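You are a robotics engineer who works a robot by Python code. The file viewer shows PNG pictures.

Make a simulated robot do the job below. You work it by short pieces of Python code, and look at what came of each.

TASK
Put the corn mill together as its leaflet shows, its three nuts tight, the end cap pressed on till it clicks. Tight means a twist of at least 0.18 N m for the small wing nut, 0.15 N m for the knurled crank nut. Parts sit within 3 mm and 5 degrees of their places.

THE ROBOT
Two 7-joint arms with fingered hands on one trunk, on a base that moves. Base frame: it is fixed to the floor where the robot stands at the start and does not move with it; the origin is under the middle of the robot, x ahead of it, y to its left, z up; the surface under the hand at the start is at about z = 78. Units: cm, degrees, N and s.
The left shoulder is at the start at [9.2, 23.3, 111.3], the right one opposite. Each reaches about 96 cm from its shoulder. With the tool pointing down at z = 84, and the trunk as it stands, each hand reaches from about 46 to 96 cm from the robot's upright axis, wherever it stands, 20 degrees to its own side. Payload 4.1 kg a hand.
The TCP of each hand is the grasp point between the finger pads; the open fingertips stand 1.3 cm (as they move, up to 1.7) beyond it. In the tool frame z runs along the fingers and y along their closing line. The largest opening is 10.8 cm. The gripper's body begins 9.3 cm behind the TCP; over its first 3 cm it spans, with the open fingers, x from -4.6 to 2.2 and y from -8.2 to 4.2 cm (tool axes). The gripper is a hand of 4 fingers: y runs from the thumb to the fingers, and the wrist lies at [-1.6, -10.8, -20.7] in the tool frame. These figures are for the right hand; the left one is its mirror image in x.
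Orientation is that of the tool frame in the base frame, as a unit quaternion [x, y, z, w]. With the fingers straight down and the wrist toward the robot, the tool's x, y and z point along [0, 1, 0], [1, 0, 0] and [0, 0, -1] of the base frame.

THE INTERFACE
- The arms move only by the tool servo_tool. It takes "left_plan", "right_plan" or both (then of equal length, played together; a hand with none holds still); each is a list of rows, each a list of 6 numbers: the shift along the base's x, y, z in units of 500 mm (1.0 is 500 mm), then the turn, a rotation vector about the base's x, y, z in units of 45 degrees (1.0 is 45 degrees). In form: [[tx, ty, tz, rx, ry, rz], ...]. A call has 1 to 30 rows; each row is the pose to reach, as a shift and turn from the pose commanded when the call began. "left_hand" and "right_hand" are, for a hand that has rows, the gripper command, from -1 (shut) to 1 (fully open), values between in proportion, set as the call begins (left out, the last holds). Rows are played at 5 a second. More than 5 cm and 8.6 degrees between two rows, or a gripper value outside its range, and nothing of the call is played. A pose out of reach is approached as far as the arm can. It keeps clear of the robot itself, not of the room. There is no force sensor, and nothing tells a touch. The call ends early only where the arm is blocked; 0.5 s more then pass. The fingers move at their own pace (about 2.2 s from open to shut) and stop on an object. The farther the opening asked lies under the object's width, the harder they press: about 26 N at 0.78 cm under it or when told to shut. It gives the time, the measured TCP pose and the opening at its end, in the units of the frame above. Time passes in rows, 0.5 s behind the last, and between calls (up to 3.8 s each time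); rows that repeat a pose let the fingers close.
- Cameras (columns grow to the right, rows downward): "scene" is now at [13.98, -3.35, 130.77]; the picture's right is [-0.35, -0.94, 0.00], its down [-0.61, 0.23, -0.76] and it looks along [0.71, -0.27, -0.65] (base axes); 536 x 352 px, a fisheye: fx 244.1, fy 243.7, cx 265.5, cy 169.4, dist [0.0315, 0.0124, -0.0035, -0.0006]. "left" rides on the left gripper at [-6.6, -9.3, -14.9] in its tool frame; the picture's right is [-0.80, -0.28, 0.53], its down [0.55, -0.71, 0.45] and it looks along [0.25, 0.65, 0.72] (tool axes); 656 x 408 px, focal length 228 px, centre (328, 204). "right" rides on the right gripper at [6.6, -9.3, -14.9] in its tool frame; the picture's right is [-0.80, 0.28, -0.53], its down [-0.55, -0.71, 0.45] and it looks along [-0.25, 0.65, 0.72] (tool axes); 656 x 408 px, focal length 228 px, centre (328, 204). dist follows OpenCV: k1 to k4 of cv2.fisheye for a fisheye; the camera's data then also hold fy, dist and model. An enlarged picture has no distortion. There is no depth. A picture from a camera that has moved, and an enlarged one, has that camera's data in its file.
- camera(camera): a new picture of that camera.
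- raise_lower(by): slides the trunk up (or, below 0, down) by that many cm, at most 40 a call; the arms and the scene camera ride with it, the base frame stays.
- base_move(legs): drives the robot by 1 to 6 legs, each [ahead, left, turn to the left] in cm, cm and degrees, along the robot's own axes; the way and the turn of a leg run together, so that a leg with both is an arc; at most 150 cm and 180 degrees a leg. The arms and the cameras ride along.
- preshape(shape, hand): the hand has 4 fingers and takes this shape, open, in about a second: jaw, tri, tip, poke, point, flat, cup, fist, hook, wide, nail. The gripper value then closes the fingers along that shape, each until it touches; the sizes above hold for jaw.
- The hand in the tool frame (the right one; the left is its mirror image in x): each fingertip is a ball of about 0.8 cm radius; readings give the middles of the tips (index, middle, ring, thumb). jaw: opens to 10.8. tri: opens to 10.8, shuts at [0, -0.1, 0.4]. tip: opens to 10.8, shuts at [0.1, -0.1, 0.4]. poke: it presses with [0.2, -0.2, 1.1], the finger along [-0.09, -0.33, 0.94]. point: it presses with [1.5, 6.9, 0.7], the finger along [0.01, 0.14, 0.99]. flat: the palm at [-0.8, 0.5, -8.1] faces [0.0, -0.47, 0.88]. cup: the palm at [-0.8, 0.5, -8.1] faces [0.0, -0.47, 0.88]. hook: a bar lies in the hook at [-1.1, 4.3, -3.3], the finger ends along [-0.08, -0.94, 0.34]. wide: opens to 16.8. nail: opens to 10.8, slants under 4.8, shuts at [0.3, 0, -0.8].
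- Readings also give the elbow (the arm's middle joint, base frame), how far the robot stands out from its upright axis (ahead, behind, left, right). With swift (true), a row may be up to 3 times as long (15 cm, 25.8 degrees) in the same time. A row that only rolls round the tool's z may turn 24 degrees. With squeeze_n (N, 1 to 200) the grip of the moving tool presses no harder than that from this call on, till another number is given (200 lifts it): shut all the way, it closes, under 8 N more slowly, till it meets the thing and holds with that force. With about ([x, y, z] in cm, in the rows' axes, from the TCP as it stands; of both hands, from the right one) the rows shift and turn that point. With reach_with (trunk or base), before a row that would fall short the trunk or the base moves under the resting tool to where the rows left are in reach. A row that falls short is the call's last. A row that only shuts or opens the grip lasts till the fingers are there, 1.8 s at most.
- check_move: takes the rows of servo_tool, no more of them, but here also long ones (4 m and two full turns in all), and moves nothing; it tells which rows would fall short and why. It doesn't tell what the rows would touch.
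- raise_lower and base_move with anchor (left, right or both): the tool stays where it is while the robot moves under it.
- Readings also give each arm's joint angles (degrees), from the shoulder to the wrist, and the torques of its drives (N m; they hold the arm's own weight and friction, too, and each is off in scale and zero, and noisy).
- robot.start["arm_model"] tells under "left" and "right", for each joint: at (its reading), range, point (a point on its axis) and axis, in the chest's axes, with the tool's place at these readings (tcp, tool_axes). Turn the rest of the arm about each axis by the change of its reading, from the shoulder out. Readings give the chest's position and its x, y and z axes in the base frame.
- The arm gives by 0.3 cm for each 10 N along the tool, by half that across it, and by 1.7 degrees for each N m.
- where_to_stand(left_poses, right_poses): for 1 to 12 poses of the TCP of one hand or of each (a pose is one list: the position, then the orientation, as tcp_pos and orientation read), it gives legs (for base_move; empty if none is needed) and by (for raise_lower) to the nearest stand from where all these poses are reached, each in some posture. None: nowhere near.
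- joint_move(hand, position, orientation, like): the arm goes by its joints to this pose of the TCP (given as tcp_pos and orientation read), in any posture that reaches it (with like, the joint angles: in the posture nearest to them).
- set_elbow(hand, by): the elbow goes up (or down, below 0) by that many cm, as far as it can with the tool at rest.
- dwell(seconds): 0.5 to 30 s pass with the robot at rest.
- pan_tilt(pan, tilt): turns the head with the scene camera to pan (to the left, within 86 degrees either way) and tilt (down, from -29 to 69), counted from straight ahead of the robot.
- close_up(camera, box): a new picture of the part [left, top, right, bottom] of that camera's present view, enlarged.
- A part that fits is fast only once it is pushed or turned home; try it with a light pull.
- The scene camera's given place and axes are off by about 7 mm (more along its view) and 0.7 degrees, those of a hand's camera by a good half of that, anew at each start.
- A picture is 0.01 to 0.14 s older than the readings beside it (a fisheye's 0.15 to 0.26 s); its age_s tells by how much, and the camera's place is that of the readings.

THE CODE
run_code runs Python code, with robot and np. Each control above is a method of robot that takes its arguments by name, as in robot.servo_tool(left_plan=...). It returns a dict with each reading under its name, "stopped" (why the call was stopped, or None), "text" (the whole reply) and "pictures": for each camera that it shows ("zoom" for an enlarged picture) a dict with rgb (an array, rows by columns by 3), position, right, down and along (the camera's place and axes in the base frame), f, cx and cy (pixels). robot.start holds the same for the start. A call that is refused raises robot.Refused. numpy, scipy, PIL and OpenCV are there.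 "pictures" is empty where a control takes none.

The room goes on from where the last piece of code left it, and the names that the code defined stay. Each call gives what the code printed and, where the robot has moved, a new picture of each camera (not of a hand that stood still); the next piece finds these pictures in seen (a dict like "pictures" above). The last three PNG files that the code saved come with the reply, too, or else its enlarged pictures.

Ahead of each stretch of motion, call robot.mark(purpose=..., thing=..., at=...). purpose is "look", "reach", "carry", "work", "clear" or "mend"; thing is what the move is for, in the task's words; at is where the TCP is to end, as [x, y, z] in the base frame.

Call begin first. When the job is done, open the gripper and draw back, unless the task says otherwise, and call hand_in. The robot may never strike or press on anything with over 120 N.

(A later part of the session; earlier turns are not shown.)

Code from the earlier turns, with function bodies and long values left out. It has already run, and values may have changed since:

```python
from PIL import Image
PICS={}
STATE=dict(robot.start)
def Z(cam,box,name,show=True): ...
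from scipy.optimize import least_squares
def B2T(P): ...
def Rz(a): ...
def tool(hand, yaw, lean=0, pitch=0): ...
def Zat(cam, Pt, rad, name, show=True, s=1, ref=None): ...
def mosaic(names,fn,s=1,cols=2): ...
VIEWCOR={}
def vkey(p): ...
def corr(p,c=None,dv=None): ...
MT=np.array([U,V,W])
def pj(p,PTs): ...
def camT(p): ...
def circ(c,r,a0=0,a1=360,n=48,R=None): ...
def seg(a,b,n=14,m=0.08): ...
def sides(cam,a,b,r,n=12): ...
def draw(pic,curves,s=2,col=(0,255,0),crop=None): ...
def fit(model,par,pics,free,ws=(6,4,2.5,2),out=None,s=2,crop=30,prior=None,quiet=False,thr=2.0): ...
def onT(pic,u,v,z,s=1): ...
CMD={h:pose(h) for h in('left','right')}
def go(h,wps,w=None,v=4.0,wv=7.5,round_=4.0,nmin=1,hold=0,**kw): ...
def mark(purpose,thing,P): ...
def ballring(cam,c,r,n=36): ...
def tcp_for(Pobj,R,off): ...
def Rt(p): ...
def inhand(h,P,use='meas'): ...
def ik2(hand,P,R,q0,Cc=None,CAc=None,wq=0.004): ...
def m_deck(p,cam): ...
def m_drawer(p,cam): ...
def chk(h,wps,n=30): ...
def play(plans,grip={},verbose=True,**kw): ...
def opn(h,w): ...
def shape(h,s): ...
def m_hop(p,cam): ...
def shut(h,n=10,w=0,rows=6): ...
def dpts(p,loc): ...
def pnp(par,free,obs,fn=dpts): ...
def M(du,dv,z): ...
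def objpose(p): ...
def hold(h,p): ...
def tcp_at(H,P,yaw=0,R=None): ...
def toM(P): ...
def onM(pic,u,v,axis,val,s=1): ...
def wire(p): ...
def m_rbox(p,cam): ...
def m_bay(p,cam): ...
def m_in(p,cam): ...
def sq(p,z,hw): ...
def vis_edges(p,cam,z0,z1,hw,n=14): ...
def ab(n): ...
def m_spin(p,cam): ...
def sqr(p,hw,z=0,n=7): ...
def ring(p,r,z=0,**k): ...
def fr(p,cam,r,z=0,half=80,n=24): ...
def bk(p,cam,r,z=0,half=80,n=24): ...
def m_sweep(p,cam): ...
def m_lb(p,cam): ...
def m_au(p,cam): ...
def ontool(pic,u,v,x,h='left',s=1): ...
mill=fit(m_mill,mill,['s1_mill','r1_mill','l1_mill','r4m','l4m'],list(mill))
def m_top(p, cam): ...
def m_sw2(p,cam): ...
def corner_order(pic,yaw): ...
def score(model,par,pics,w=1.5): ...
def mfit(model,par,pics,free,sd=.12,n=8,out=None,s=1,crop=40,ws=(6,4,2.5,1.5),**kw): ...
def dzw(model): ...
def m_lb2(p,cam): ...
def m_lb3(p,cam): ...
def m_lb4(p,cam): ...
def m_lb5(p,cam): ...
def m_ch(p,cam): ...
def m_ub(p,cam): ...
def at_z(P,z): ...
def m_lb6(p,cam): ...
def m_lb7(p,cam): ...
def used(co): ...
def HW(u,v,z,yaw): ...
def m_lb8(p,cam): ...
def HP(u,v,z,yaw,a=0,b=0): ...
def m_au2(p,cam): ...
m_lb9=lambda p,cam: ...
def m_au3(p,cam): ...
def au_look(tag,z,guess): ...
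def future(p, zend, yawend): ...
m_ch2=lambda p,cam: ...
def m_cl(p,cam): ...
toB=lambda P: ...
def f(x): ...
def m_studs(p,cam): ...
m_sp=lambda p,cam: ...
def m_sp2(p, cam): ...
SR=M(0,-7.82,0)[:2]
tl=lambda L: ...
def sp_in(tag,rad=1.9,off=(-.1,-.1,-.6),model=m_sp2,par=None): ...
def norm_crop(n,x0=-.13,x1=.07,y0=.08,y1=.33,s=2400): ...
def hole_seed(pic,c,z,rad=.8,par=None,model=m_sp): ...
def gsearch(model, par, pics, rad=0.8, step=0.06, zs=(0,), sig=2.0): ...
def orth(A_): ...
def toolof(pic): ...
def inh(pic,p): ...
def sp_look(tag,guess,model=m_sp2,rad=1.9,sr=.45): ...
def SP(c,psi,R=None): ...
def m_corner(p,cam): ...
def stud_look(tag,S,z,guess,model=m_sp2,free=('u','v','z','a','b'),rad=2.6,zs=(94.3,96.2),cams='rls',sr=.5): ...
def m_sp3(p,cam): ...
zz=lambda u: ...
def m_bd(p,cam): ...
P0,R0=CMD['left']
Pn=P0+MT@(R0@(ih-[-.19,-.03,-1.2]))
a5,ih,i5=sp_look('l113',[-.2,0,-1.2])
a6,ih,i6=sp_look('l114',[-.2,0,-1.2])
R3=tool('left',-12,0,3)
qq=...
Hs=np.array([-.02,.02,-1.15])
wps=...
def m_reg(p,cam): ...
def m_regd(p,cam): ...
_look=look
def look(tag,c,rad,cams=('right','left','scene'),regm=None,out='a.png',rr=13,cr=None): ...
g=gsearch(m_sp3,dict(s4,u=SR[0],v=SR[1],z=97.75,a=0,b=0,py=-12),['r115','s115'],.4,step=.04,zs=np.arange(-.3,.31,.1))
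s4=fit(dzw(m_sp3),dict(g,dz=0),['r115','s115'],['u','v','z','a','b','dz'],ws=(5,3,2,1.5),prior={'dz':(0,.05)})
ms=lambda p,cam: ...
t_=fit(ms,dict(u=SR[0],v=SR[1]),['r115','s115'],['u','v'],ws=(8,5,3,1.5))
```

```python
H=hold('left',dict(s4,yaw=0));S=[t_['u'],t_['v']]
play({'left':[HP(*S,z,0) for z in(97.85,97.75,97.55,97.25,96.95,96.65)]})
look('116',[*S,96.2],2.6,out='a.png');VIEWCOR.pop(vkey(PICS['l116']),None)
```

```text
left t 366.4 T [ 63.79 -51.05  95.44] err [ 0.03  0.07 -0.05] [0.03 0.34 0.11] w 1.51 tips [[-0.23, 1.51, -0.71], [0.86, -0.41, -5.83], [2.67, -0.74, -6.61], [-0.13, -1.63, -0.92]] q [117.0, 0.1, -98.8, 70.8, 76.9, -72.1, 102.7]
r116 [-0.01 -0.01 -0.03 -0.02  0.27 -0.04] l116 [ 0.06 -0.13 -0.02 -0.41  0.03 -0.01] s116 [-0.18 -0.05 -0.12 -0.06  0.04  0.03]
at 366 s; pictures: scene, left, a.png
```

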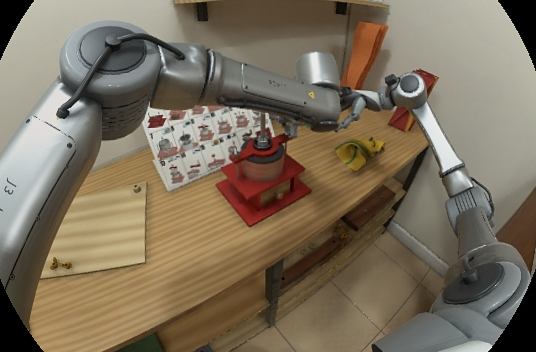

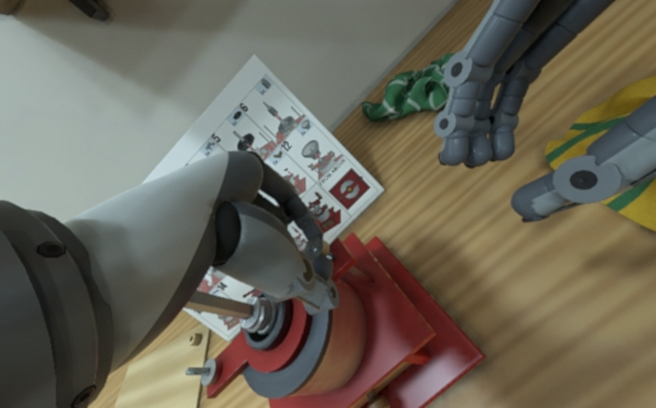

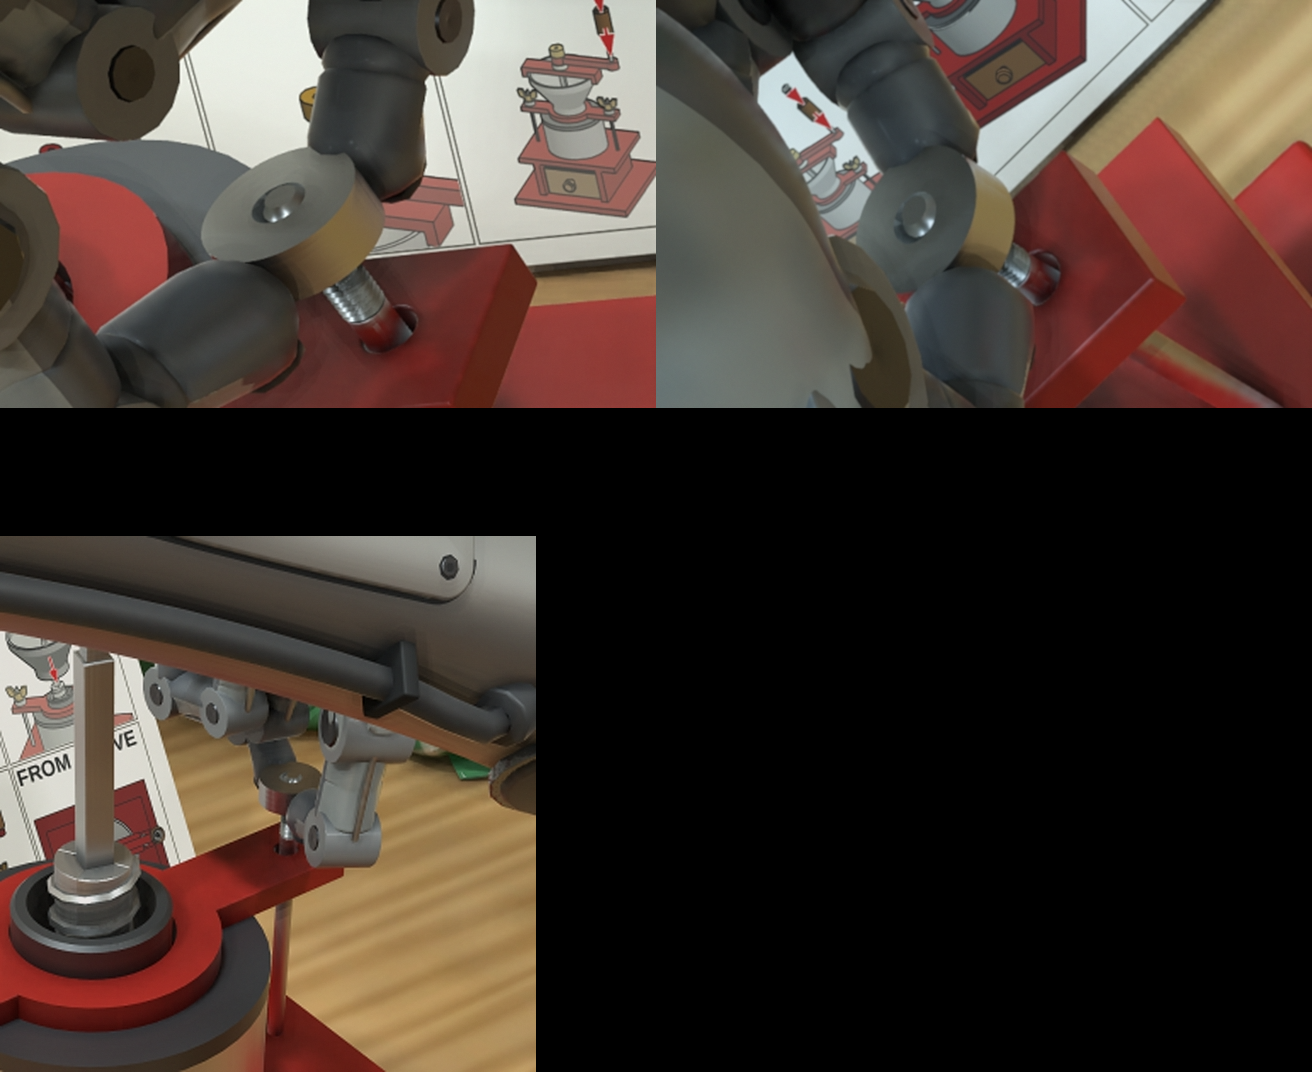

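```python
import inspect
print(CMD['left'][0], B2T(CMD['left'][0]))
```

```text
[ 63.76 -51.12  95.49] [ 78.06 -24.2   95.49]
at 366 s; pictures: none, as the robot has not moved
```

```python
P0,R0=CMD['left']
mark('carry','spacer',P0+[0,0,-1.15])
go('left',[(P0+[0,0,-1.15],R0)],v=.5)
look('117',(63.66,-51.3,94.6),3.0,cams=('right','scene'))
```

```text
left t 367.9 T [ 63.74 -51.18  94.39] err [-0.01 -0.06  0.05] [-0.2   0.23 -0.  ] w 1.46 tips [[-0.23, 1.51, -0.71], [0.86, -0.41, -5.83], [2.67, -0.74, -6.61], [-0.13, -1.63, -0.92]] q [116.1, -0.3, -99.3, 70.9, 76.0, -71.8, 103.5]
r117 [-0.   -0.01 -0.05  0.01  0.29 -0.03] s117 [-0.18 -0.06 -0.11 -0.06  0.04  0.03]
at 368 s; pictures: scene, left, a.png
```

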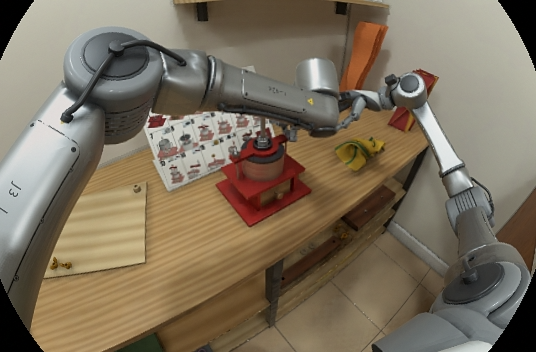

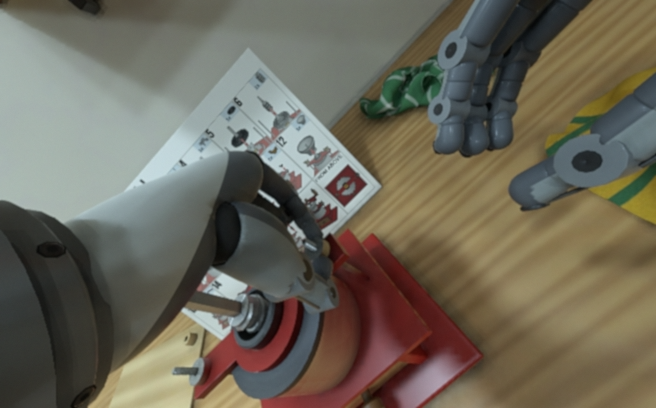

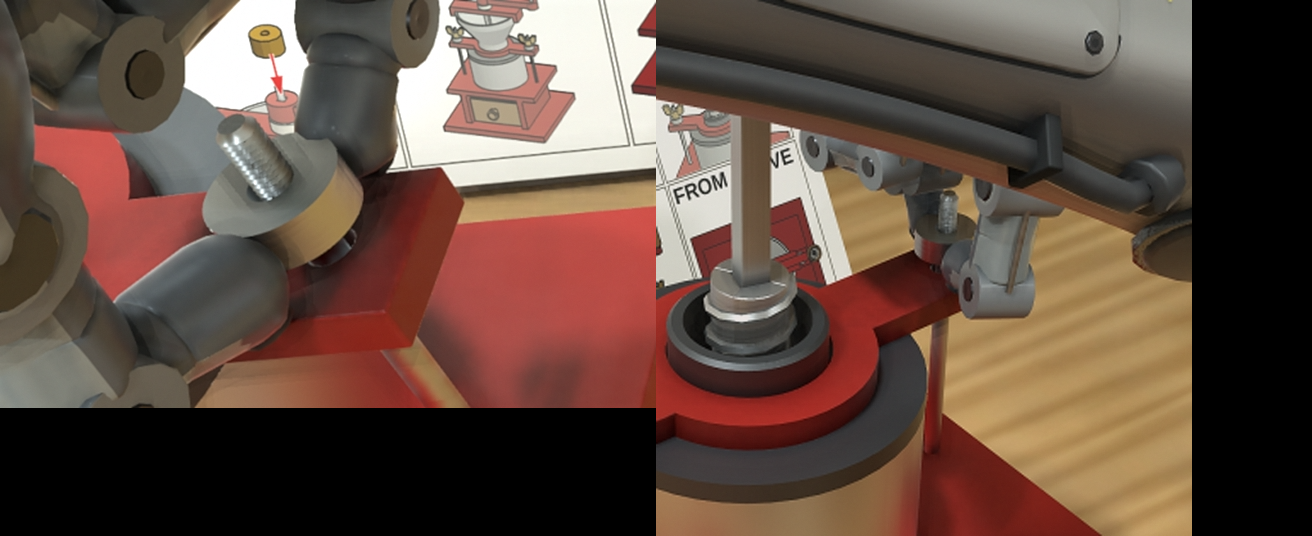

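```python
mark('clear','spacer',CMD['left'][0]+[0,0,14])
opn('left',3.0)
look('118',(63.66,-51.3,94.6),3.0,cams=('right','scene'),out='a.png')
Zat('scene',(67.5,18,79.5),5,'s118w',False)
Z('scene',[116,170,156,210],'s118x',False)
mosaic(['s118w','s118x'],'b.png')
```

```text
left t 369.4 T [ 63.74 -51.15  94.39] err [-0.01 -0.02  0.05] [-0.05  0.24  0.26] w 3.12 tips [[-0.12, 2.28, -0.77], [0.81, -0.38, -5.05], [2.63, -0.85, -6.03], [-0.04, -2.37, -0.93]] q [116.1, -0.3, -99.3, 71.0, 76.0, -71.8, 103.5]
r118 [-0.   -0.01 -0.04 -0.    0.28 -0.04] s118 [-0.18 -0.07 -0.1  -0.07  0.04  0.03]
at 369 s; pictures: scene, left, a.png, b.png
```

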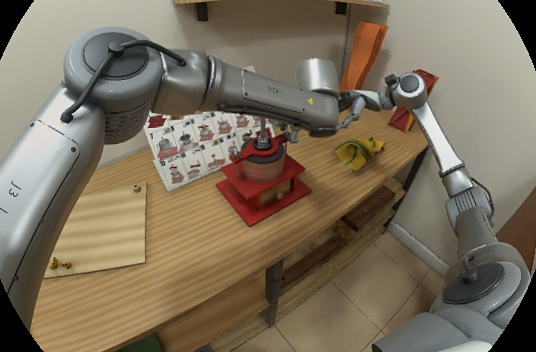

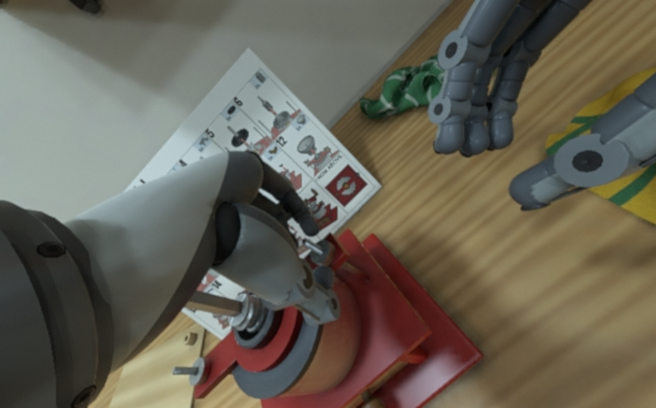

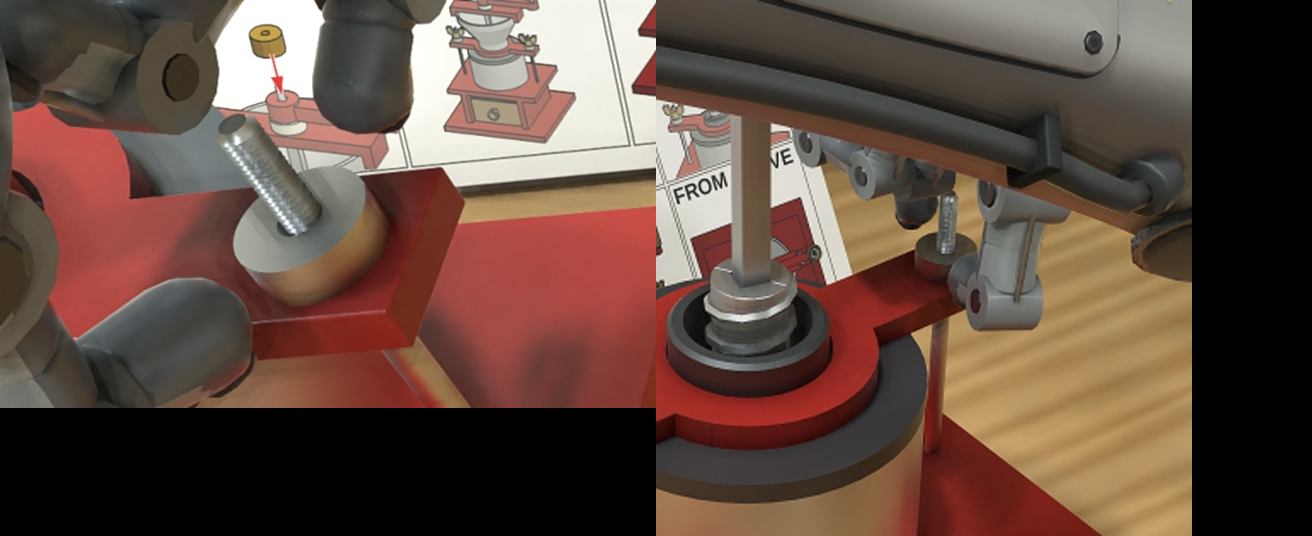

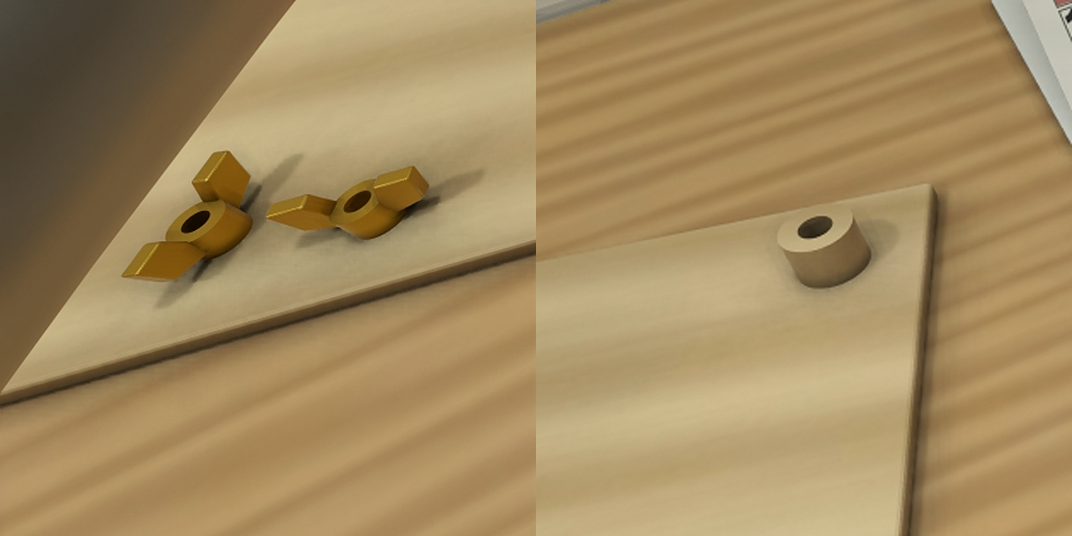

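View /workdir/runs/start0/leaf0.png

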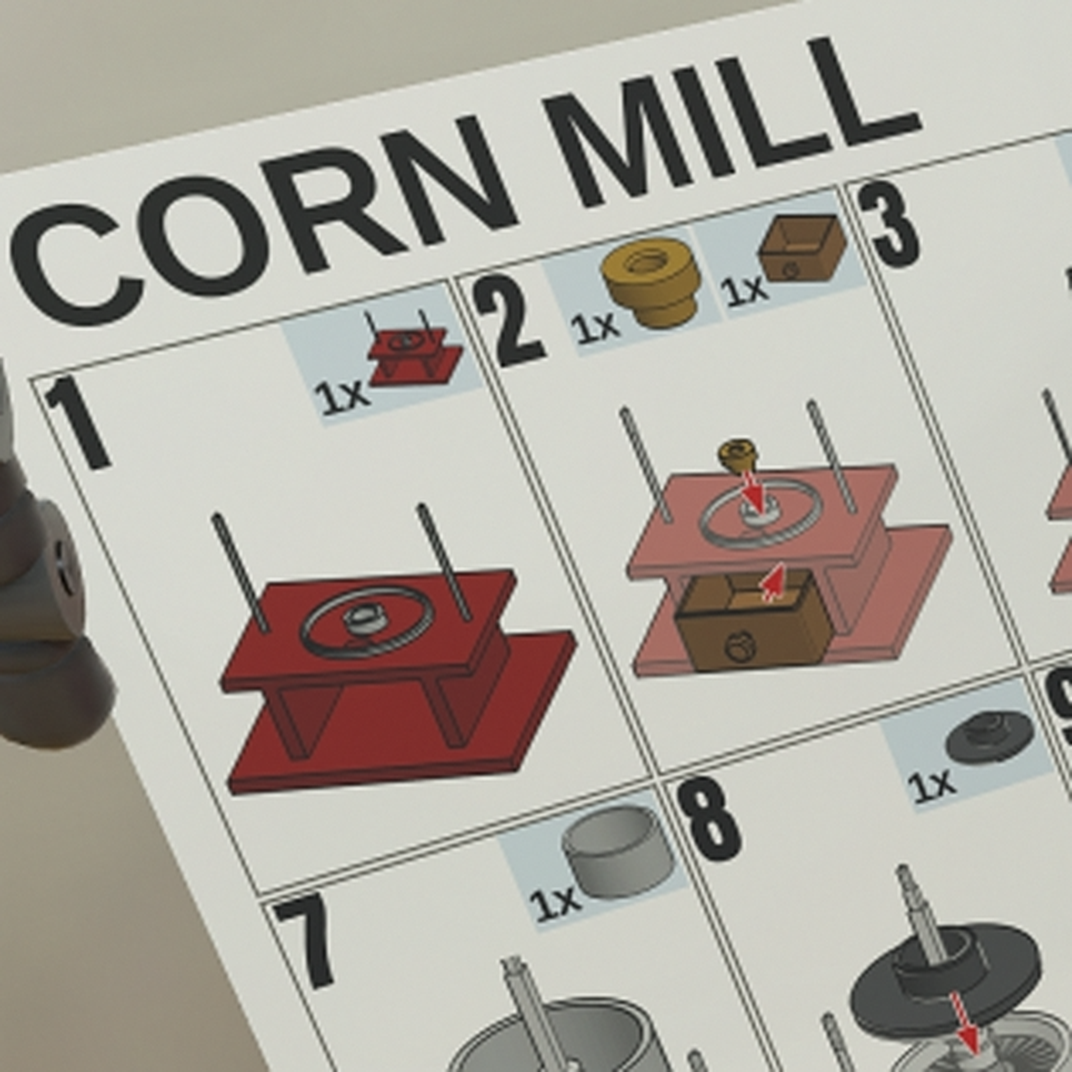

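View /workdir/runs/start0/leaf3.png

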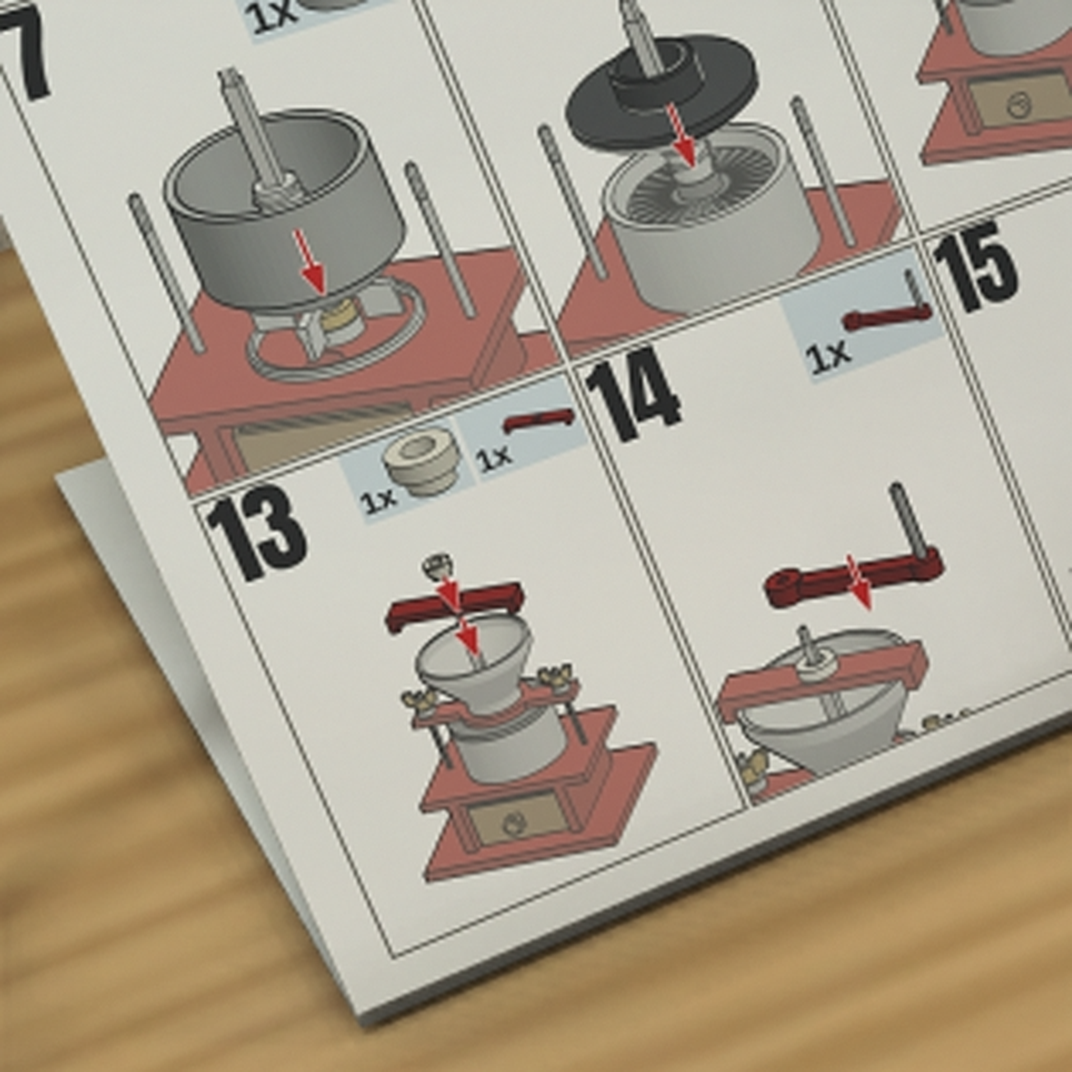

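View /workdir/runs/start0/leaf4.png

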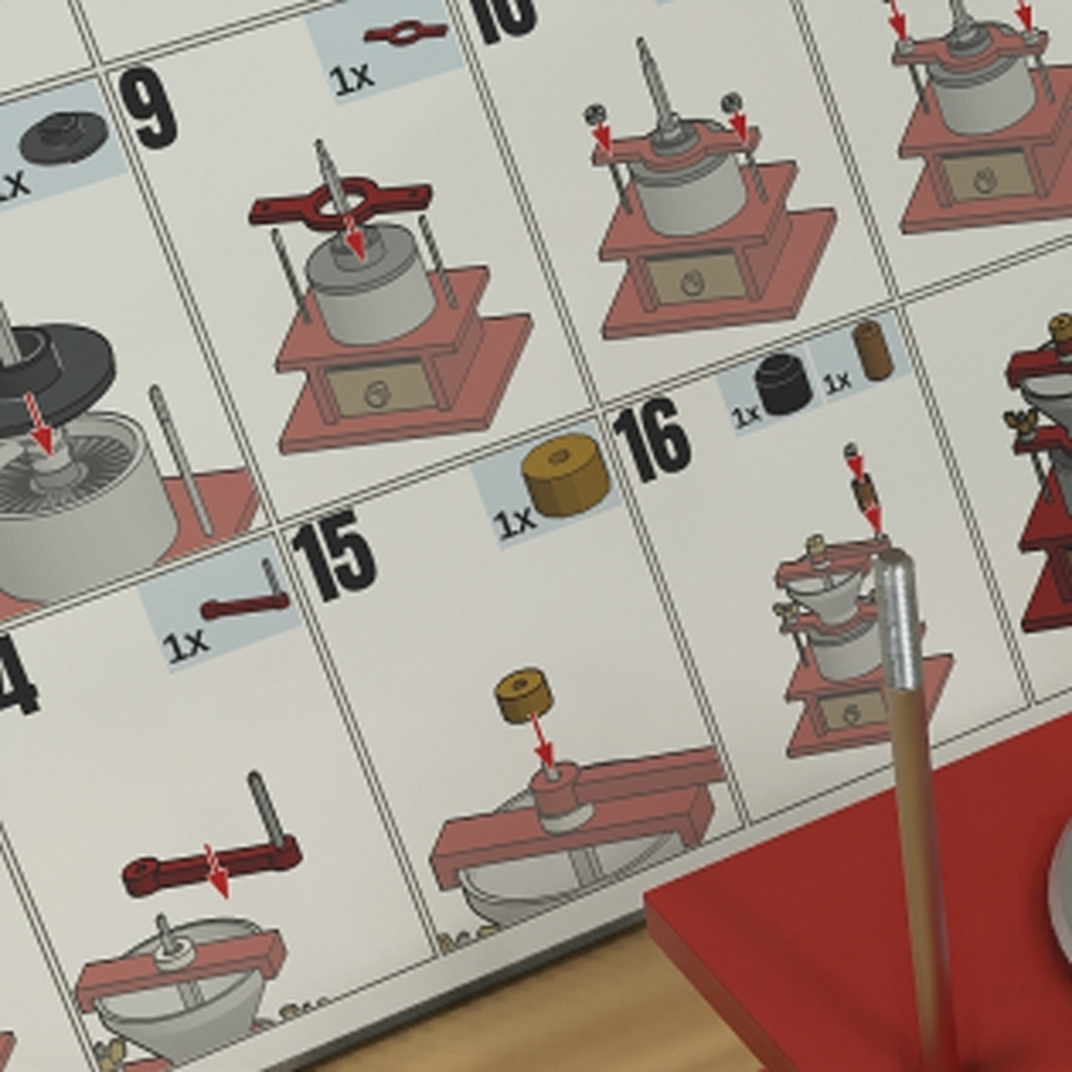

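```python
mosaic(['leaf1','leaf2','lfa','lfb'],'a.png',s=1)
print(onT('s118x',820,225+0,79.9) if False else '')
p=PICS['s118x']
for z in (79.4,79.9,80.4): print(z,onT('s118x',815-536,227,z), onT('s118x',777-536,238,z),onT('s118x',853-536,217,z))
print(onT('s118x',830-536,288,78.6),onT('s118x',931-536,185,78.6))
mosaic(['s0_b1','s0_b2','s0_b3','s0_b4'],'b.png')
```

```text
79.4 [85.84 -9.73 79.4 ] [86.01 -8.52 79.4 ] [ 85.61 -10.95  79.4 ]
79.9 [85.2  -9.79 79.9 ] [85.37 -8.59 79.9 ] [ 84.97 -10.99  79.9 ]
80.4 [84.56 -9.84 80.4 ] [84.73 -8.65 80.4 ] [ 84.33 -11.03  80.4 ]
[83.37 -9.46 78.6 ] [ 86.77 -13.6   78.6 ]
at 369 s; pictures: a.png, b.png
```

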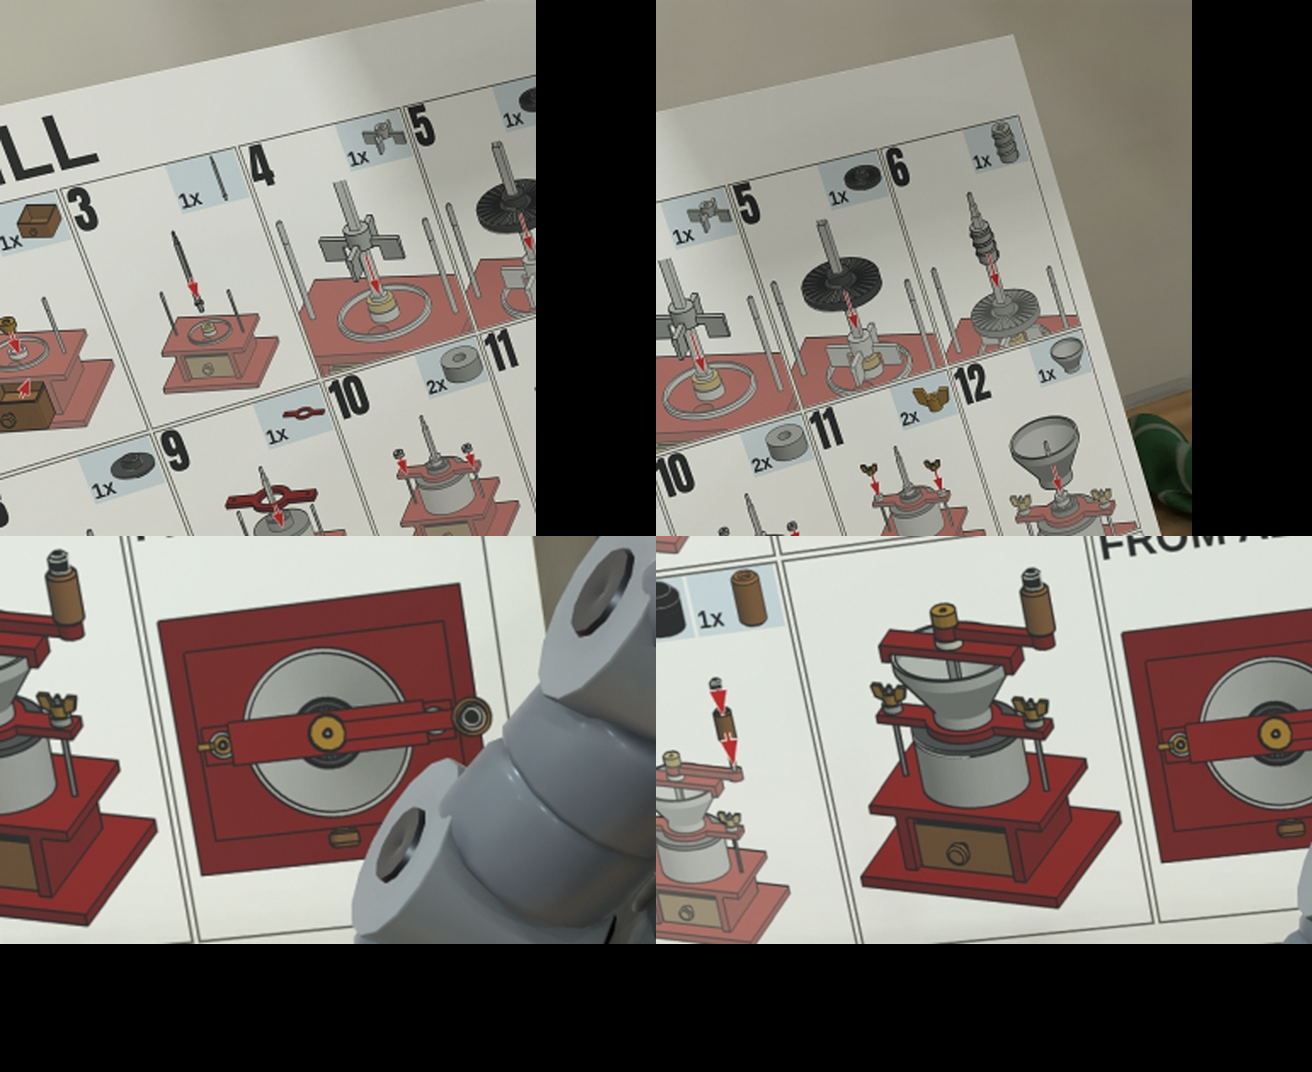

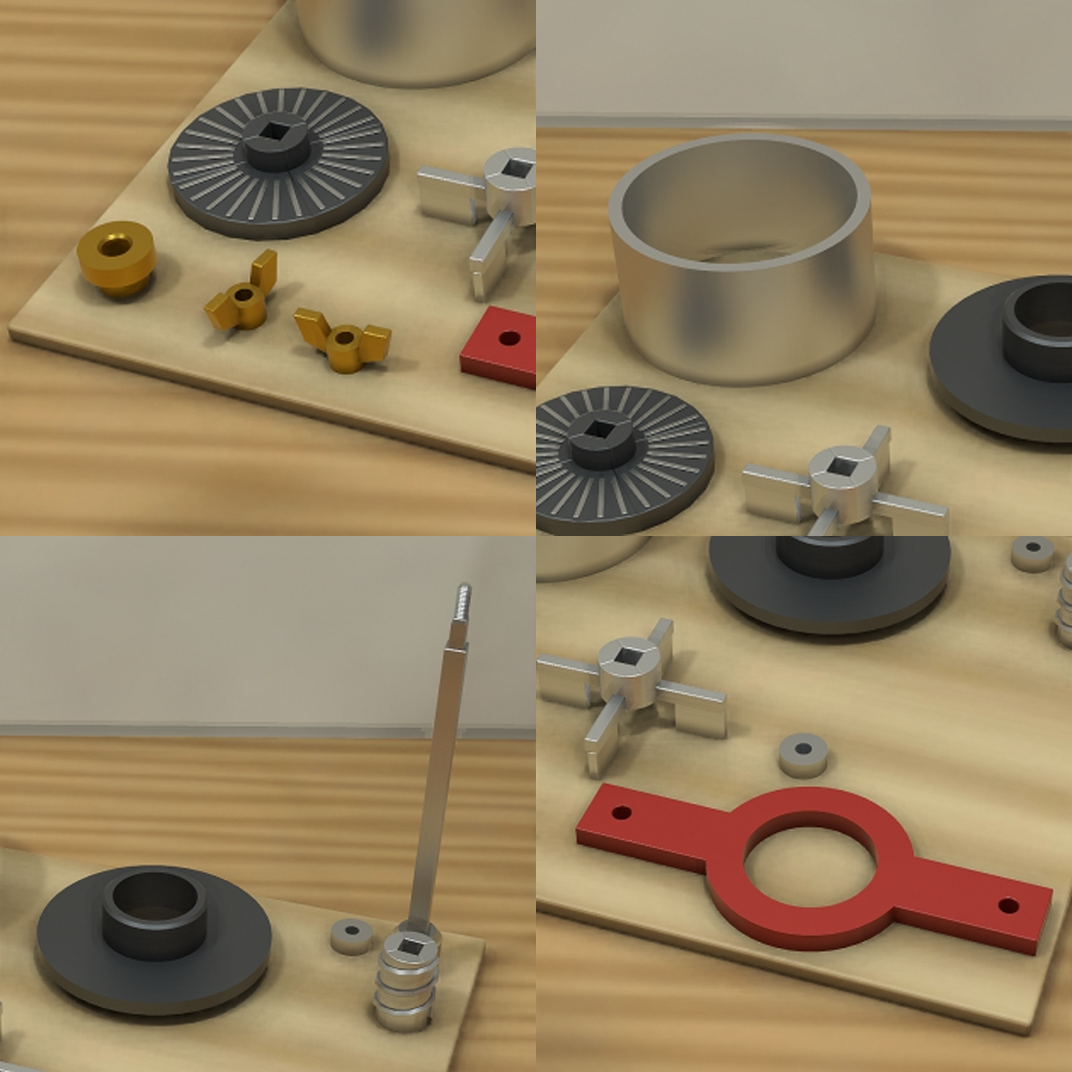

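```python
a=Image.fromarray(PICS['s118w']['rgb']).crop((100,120,460,320)).resize((1440,800),Image.BICUBIC);a.save('a.png')
b=Image.fromarray(PICS['s0_b1']['rgb']).crop((180,230,420,390)).resize((1440,960),Image.BICUBIC);b.save('b.png')
print(camT(corr('s118w')),camT(corr('s0_b1')))
am=robot.start['arm_model']['left'];print(am)
```

```text
[ 21.38 -14.99 129.75] [ 14.9    2.   130.07]
{'at': [85.62, 51.21, -52.15, 130.01, 70.45, -105.1, 90.06], 'range': [[-66.0, 170.0], [-23.0, 147.0], [-147.0, 147.0], [2.0, 144.0], [-164.0, 164.0], [-115.0, 115.0], [-172.0, 172.0]], 'point': [[6.63, 16.7, 0.03], [8.8, 23.47, 1.95], [18.28, 29.82, 3.18], [41.96, 42.14, 7.19], [43.26, 31.67, 10.38], [44.88, 10.01, 19.0], [48.22, 10.0, 14.62]], 'axis': [[0.001, -0.9557, -0.2944], [0.0732, -0.2935, 0.9532], [-0.826, -0.5534, -0.107], [0.2851, -0.2465, -0.9262], [0.1587, 0.9652, -0.208], [-0.7953, 0.0001, -0.6062], [-0.6062, 0.0013, 0.7953]], 'slides': [False, False, False, False, False, False, False], 'tcp': [55.82, 8.35, -1.64], 'tool_axes': [[0.0, 1.0, -0.0016], [1.0, 0.0, 0.0055], [0.0055, -0.0016, -1.0]]}
at 369 s; pictures: a.png, b.png
```

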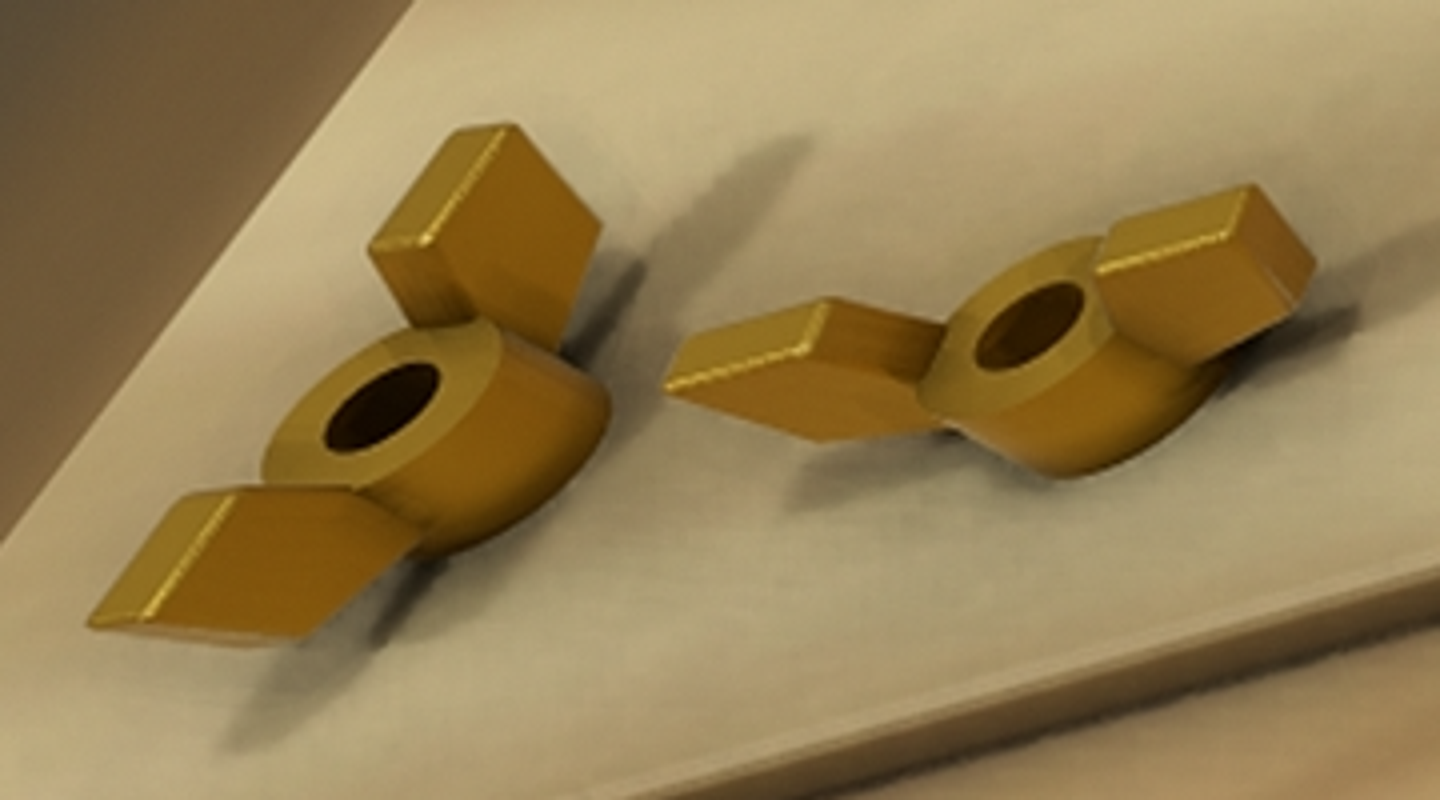

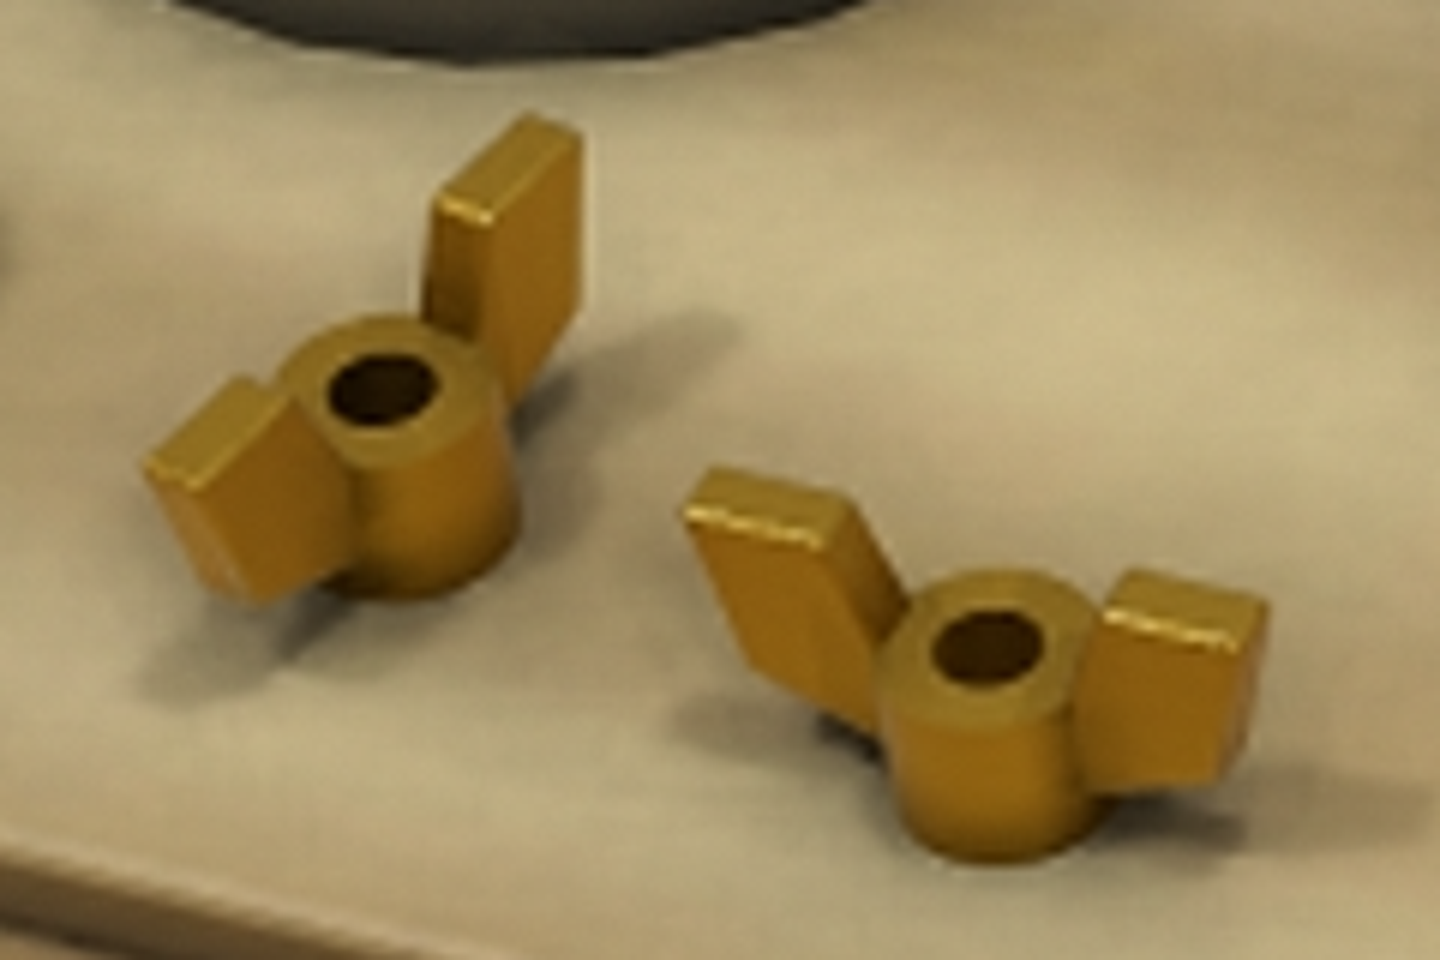

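```python
WG=dict(rh=.72,hh=1.25,ri=1.15,ro=2.0,hw=2.2,rk=1.65,zk=.9,t=.2,rb=.3)
def wp(p,g,s,kind,side):
    r,z={'i':(g['ri'],g['hw']),'o':(g['ro'],g['hw']),'k':(g['rk'],g['zk']),'h':(0,g['hh'])}[kind]
    return dpts(p,[[s*r,side*g['t'],z]])[0]
oa=[((0,'h',0),(382,408)),((1,'i',1),(370,247)),((1,'i',-1),(432,240)),((1,'o',1),(456,132)),((1,'o',-1),(512,122)),((1,'k',-1),(602,225)),((-1,'i',1),(185,495)),((-1,'i',-1),(235,492)),((-1,'o',1),(87,627)),((-1,'o',-1),(150,618)),((-1,'k',-1),(300,637))]
ob=[((0,'h',0),(1030,326)),((1,'o',-1),(683,345)),((1,'o',1),(663,389)),((1,'i',-1),(828,297)),((1,'i',1),(810,347)),((1,'k',1),(822,442)),((-1,'i',-1),(1112,225)),((-1,'i',1),(1096,273)),((-1,'o',-1),(1255,183)),((-1,'o',1),(1234,233)),((-1,'k',1),(1293,312)),((-1,'k',-1),(1317,263))]
oa0=[((0,'h',0),(384,390)),((1,'i',1),(436,198)),((1,'i',-1),(487,218)),((1,'o',1),(531,113)),((1,'o',-1),(582,131)),((1,'k',-1),(583,300)),((-1,'i',1),(243,375)),((-1,'i',-1),(297,395)),((-1,'o',1),(140,465)),((-1,'o',-1),(193,487)),((-1,'k',-1),(262,603))]
ob0=[((0,'h',0),(989,649)),((1,'o',-1),(712,466)),((1,'o',1),(682,514)),((1,'i',-1),(848,492)),((1,'i',1),(821,541)),((1,'k',1),(753,672)),((-1,'i',-1),(1133,566)),((-1,'i',1),(1106,614)),((-1,'o',-1),(1270,596)),((-1,'o',1),(1240,645)),((-1,'k',1),(1215,783))]
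sets=[('s118w',oa,4,(100,120)),('s118w',ob,4,(100,120)),('s0_b1',oa0,6,(180,230)),('s0_b1',ob0,6,(180,230))]
gk=['ri','ro','hw','rk','zk','t']
def res(x):
    g=dict(WG);g.update(zip(gk,x[:6]));r=[]
    for i,(n,o,s,off) in enumerate(sets):
        p=dict(u=x[6+3*i],v=x[7+3*i],yaw=x[8+3*i],z=78.58)
        r.append((pj(corr(n),np.array([wp(p,g,*k) for k,_ in o]))-(np.array([q for _,q in o])/s+off)).ravel())
    return np.concatenate(r)
so=least_squares(res,[WG[k] for k in gk]+[68.6,20.2,0,66.5,16.1,90]*2);print(so.x.round(2),np.abs(so.fun).mean())
WG.update(zip(gk,so.x[:6]))
def m_wn(p,cam):
    g=dict(WG);g.update({k:p[k] for k in WG if k in p});R=Rt(p);c=R.T@(cam-np.array([p['u'],p['v'],p['z']]));sd=np.sign(c[1]);cs=[]
    if not p.get('nohole'): cs.append(ring(p,g['rb'],g['hh'],n=20))
    for s in(1,-1):
        K=lambda r,y,z: dpts(p,[[s*r,y*g['t'],z]])[0]
        cs+=[seg(K(g['ri'],-sd,g['hw']),K(g['ro'],-sd,g['hw']),7,.12),seg(K(g['ro'],1,g['hw']),K(g['ro'],-1,g['hw']),3,.25),seg(K(g['ri'],sd,g['hw']),K(g['ro'],sd,g['hw']),7,.12)]
        out=(s*c[0]-g['ro'])*(g['hw']-g['zk'])-(c[2]-g['hw'])*(g['ro']-g['rk'])>0
        y=-sd if out else sd
        cs.append(seg(K(g['ro'],y,g['hw']),K(g['rk'],y,g['zk']),8,.1))
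    a0=90*sd
    cs.append(circ(dpts(p,[[0,0,g['hh']]])[0],g['rh'],a0+180-50,a0+180+50,12,R))
    cs.append(circ(dpts(p,[[0,0,g['hh']]])[0],g['rh'],a0-50,a0+50,12,R))
    az=np.degrees(np.arctan2(c[1],c[0]));lo=max(az-80,a0-60);hi=min(az+80,a0+60)
    if hi>lo+10: cs.append(circ(dpts(p,[[0,0,0]])[0],g['rh'],lo,hi,12,R))
    return cs
x=so.x
wA=dict(u=x[6],v=x[7],yaw=x[8],z=78.58,**WG);wB=dict(u=x[9],v=x[10],yaw=x[11],z=78.58,**WG)
wB0=fit(m_wn,dict(u=x[15],v=x[16],yaw=x[17],z=78.58,**WG),['s0_b1'],['u','v','yaw','rh','hh','hw','rb','zk'],ws=(4,3,2),out='a.png',s=5)
wB=fit(m_wn,wB,['s118w'],['u','v','yaw','rh','hh','hw','rb','zk'],ws=(4,3,2),out='b.png',s=5)
wA=fit(m_wn,wA,['s118w'],['u','v','yaw','rh','hh','hw','rb','zk'],ws=(4,3,2),out='c.png',s=5)
```

```text
[  0.93   1.84   2.02   1.55   0.79   0.2   69.07  20.34 -27.33  66.95  16.22  74.04  68.53  20.11 -27.57  66.38  16.02  73.62] 0.42500385633837096
{'u': 66.47, 'v': 16.04, 'yaw': 73.36, 'rh': 0.7, 'hh': 1.15, 'hw': 1.91, 'rb': 0.33, 'zk': 0.61} med px 0.24
{'u': 67.03, 'v': 16.28, 'yaw': 74.12, 'rh': 0.7, 'hh': 1.17, 'hw': 1.93, 'rb': 0.33, 'zk': 0.56} med px 0.18
{'u': 69.14, 'v': 20.41, 'yaw': -27.57, 'rh': 0.7, 'hh': 1.17, 'hw': 1.94, 'rb': 0.34, 'zk': 0.57} med px 0.18
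at 369 s; pictures: a.png, b.png, c.png
```

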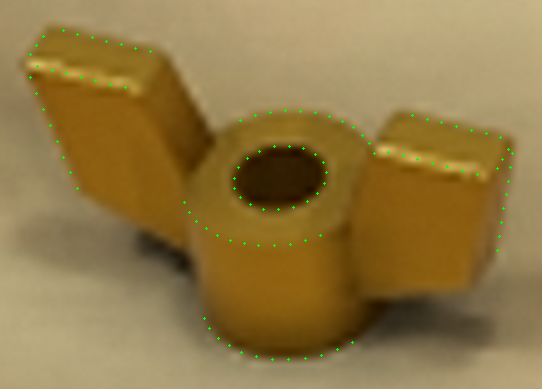

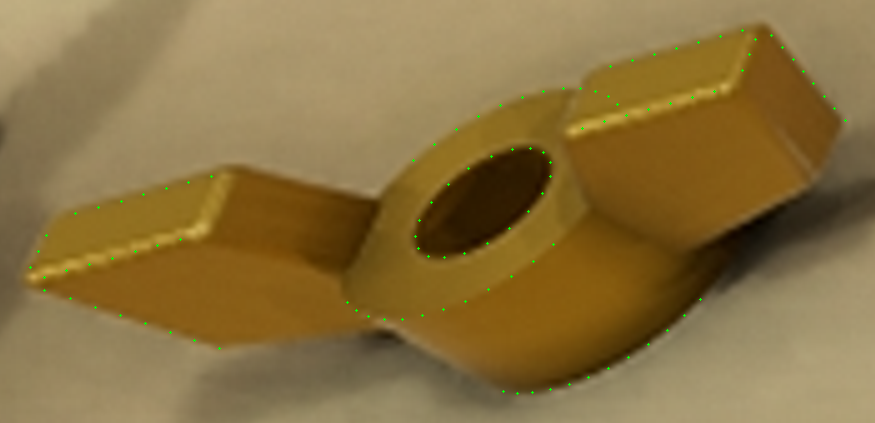

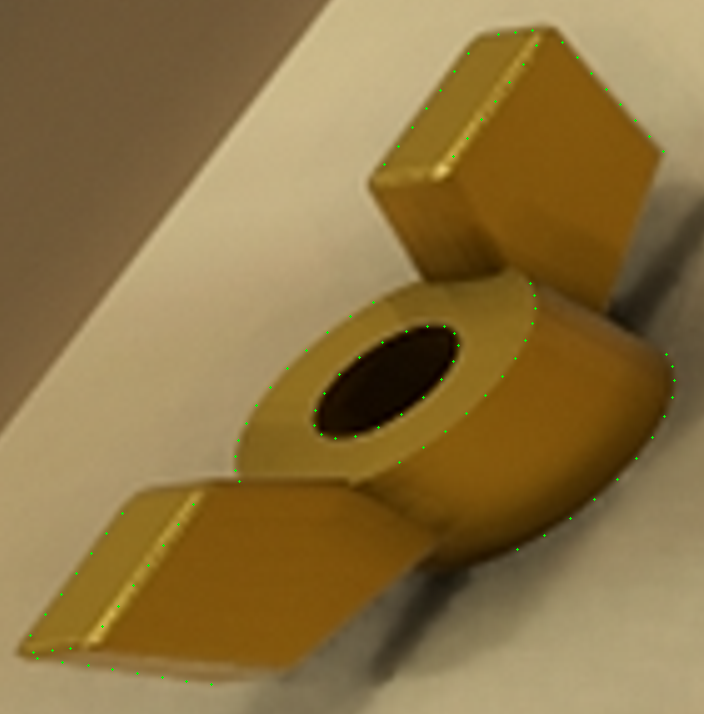

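```python
WG.update(rh=.7,hh=1.16,hw=1.93,rb=.33,zk=.58)
for w_ in (wA,wB): w_.update(WG)
P0,R0=CMD['left']
RB=tool('left',-16,0,0)
wps=[(at_z(P0,108.8) if False else np.array([P0[0],P0[1],108.8]),R0),(np.array([64.5,-36,109.5]),R0),(np.array([66.5,4,98]),RB),(np.array([67.0,16.2,86.0]),RB)]
chk('left',wps)
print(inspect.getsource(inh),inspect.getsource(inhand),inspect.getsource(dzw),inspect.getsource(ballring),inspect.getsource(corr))
```

```text
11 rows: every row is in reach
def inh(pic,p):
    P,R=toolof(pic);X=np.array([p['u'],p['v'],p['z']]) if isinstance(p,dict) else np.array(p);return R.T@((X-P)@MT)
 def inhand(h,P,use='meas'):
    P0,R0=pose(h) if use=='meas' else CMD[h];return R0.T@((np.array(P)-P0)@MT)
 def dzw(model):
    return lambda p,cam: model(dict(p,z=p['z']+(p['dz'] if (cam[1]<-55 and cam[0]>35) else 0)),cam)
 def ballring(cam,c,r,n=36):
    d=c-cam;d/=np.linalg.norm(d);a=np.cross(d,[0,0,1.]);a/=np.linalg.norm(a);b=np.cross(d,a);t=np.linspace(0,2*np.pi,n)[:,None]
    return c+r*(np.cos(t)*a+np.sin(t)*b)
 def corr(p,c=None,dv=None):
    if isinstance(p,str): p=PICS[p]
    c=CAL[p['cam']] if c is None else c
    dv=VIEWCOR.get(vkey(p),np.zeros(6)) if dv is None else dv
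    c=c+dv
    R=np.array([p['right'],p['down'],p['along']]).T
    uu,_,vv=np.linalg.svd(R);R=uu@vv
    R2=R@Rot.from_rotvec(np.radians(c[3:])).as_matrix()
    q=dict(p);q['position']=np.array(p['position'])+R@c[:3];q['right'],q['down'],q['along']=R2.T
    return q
at 369 s; pictures: scene
```

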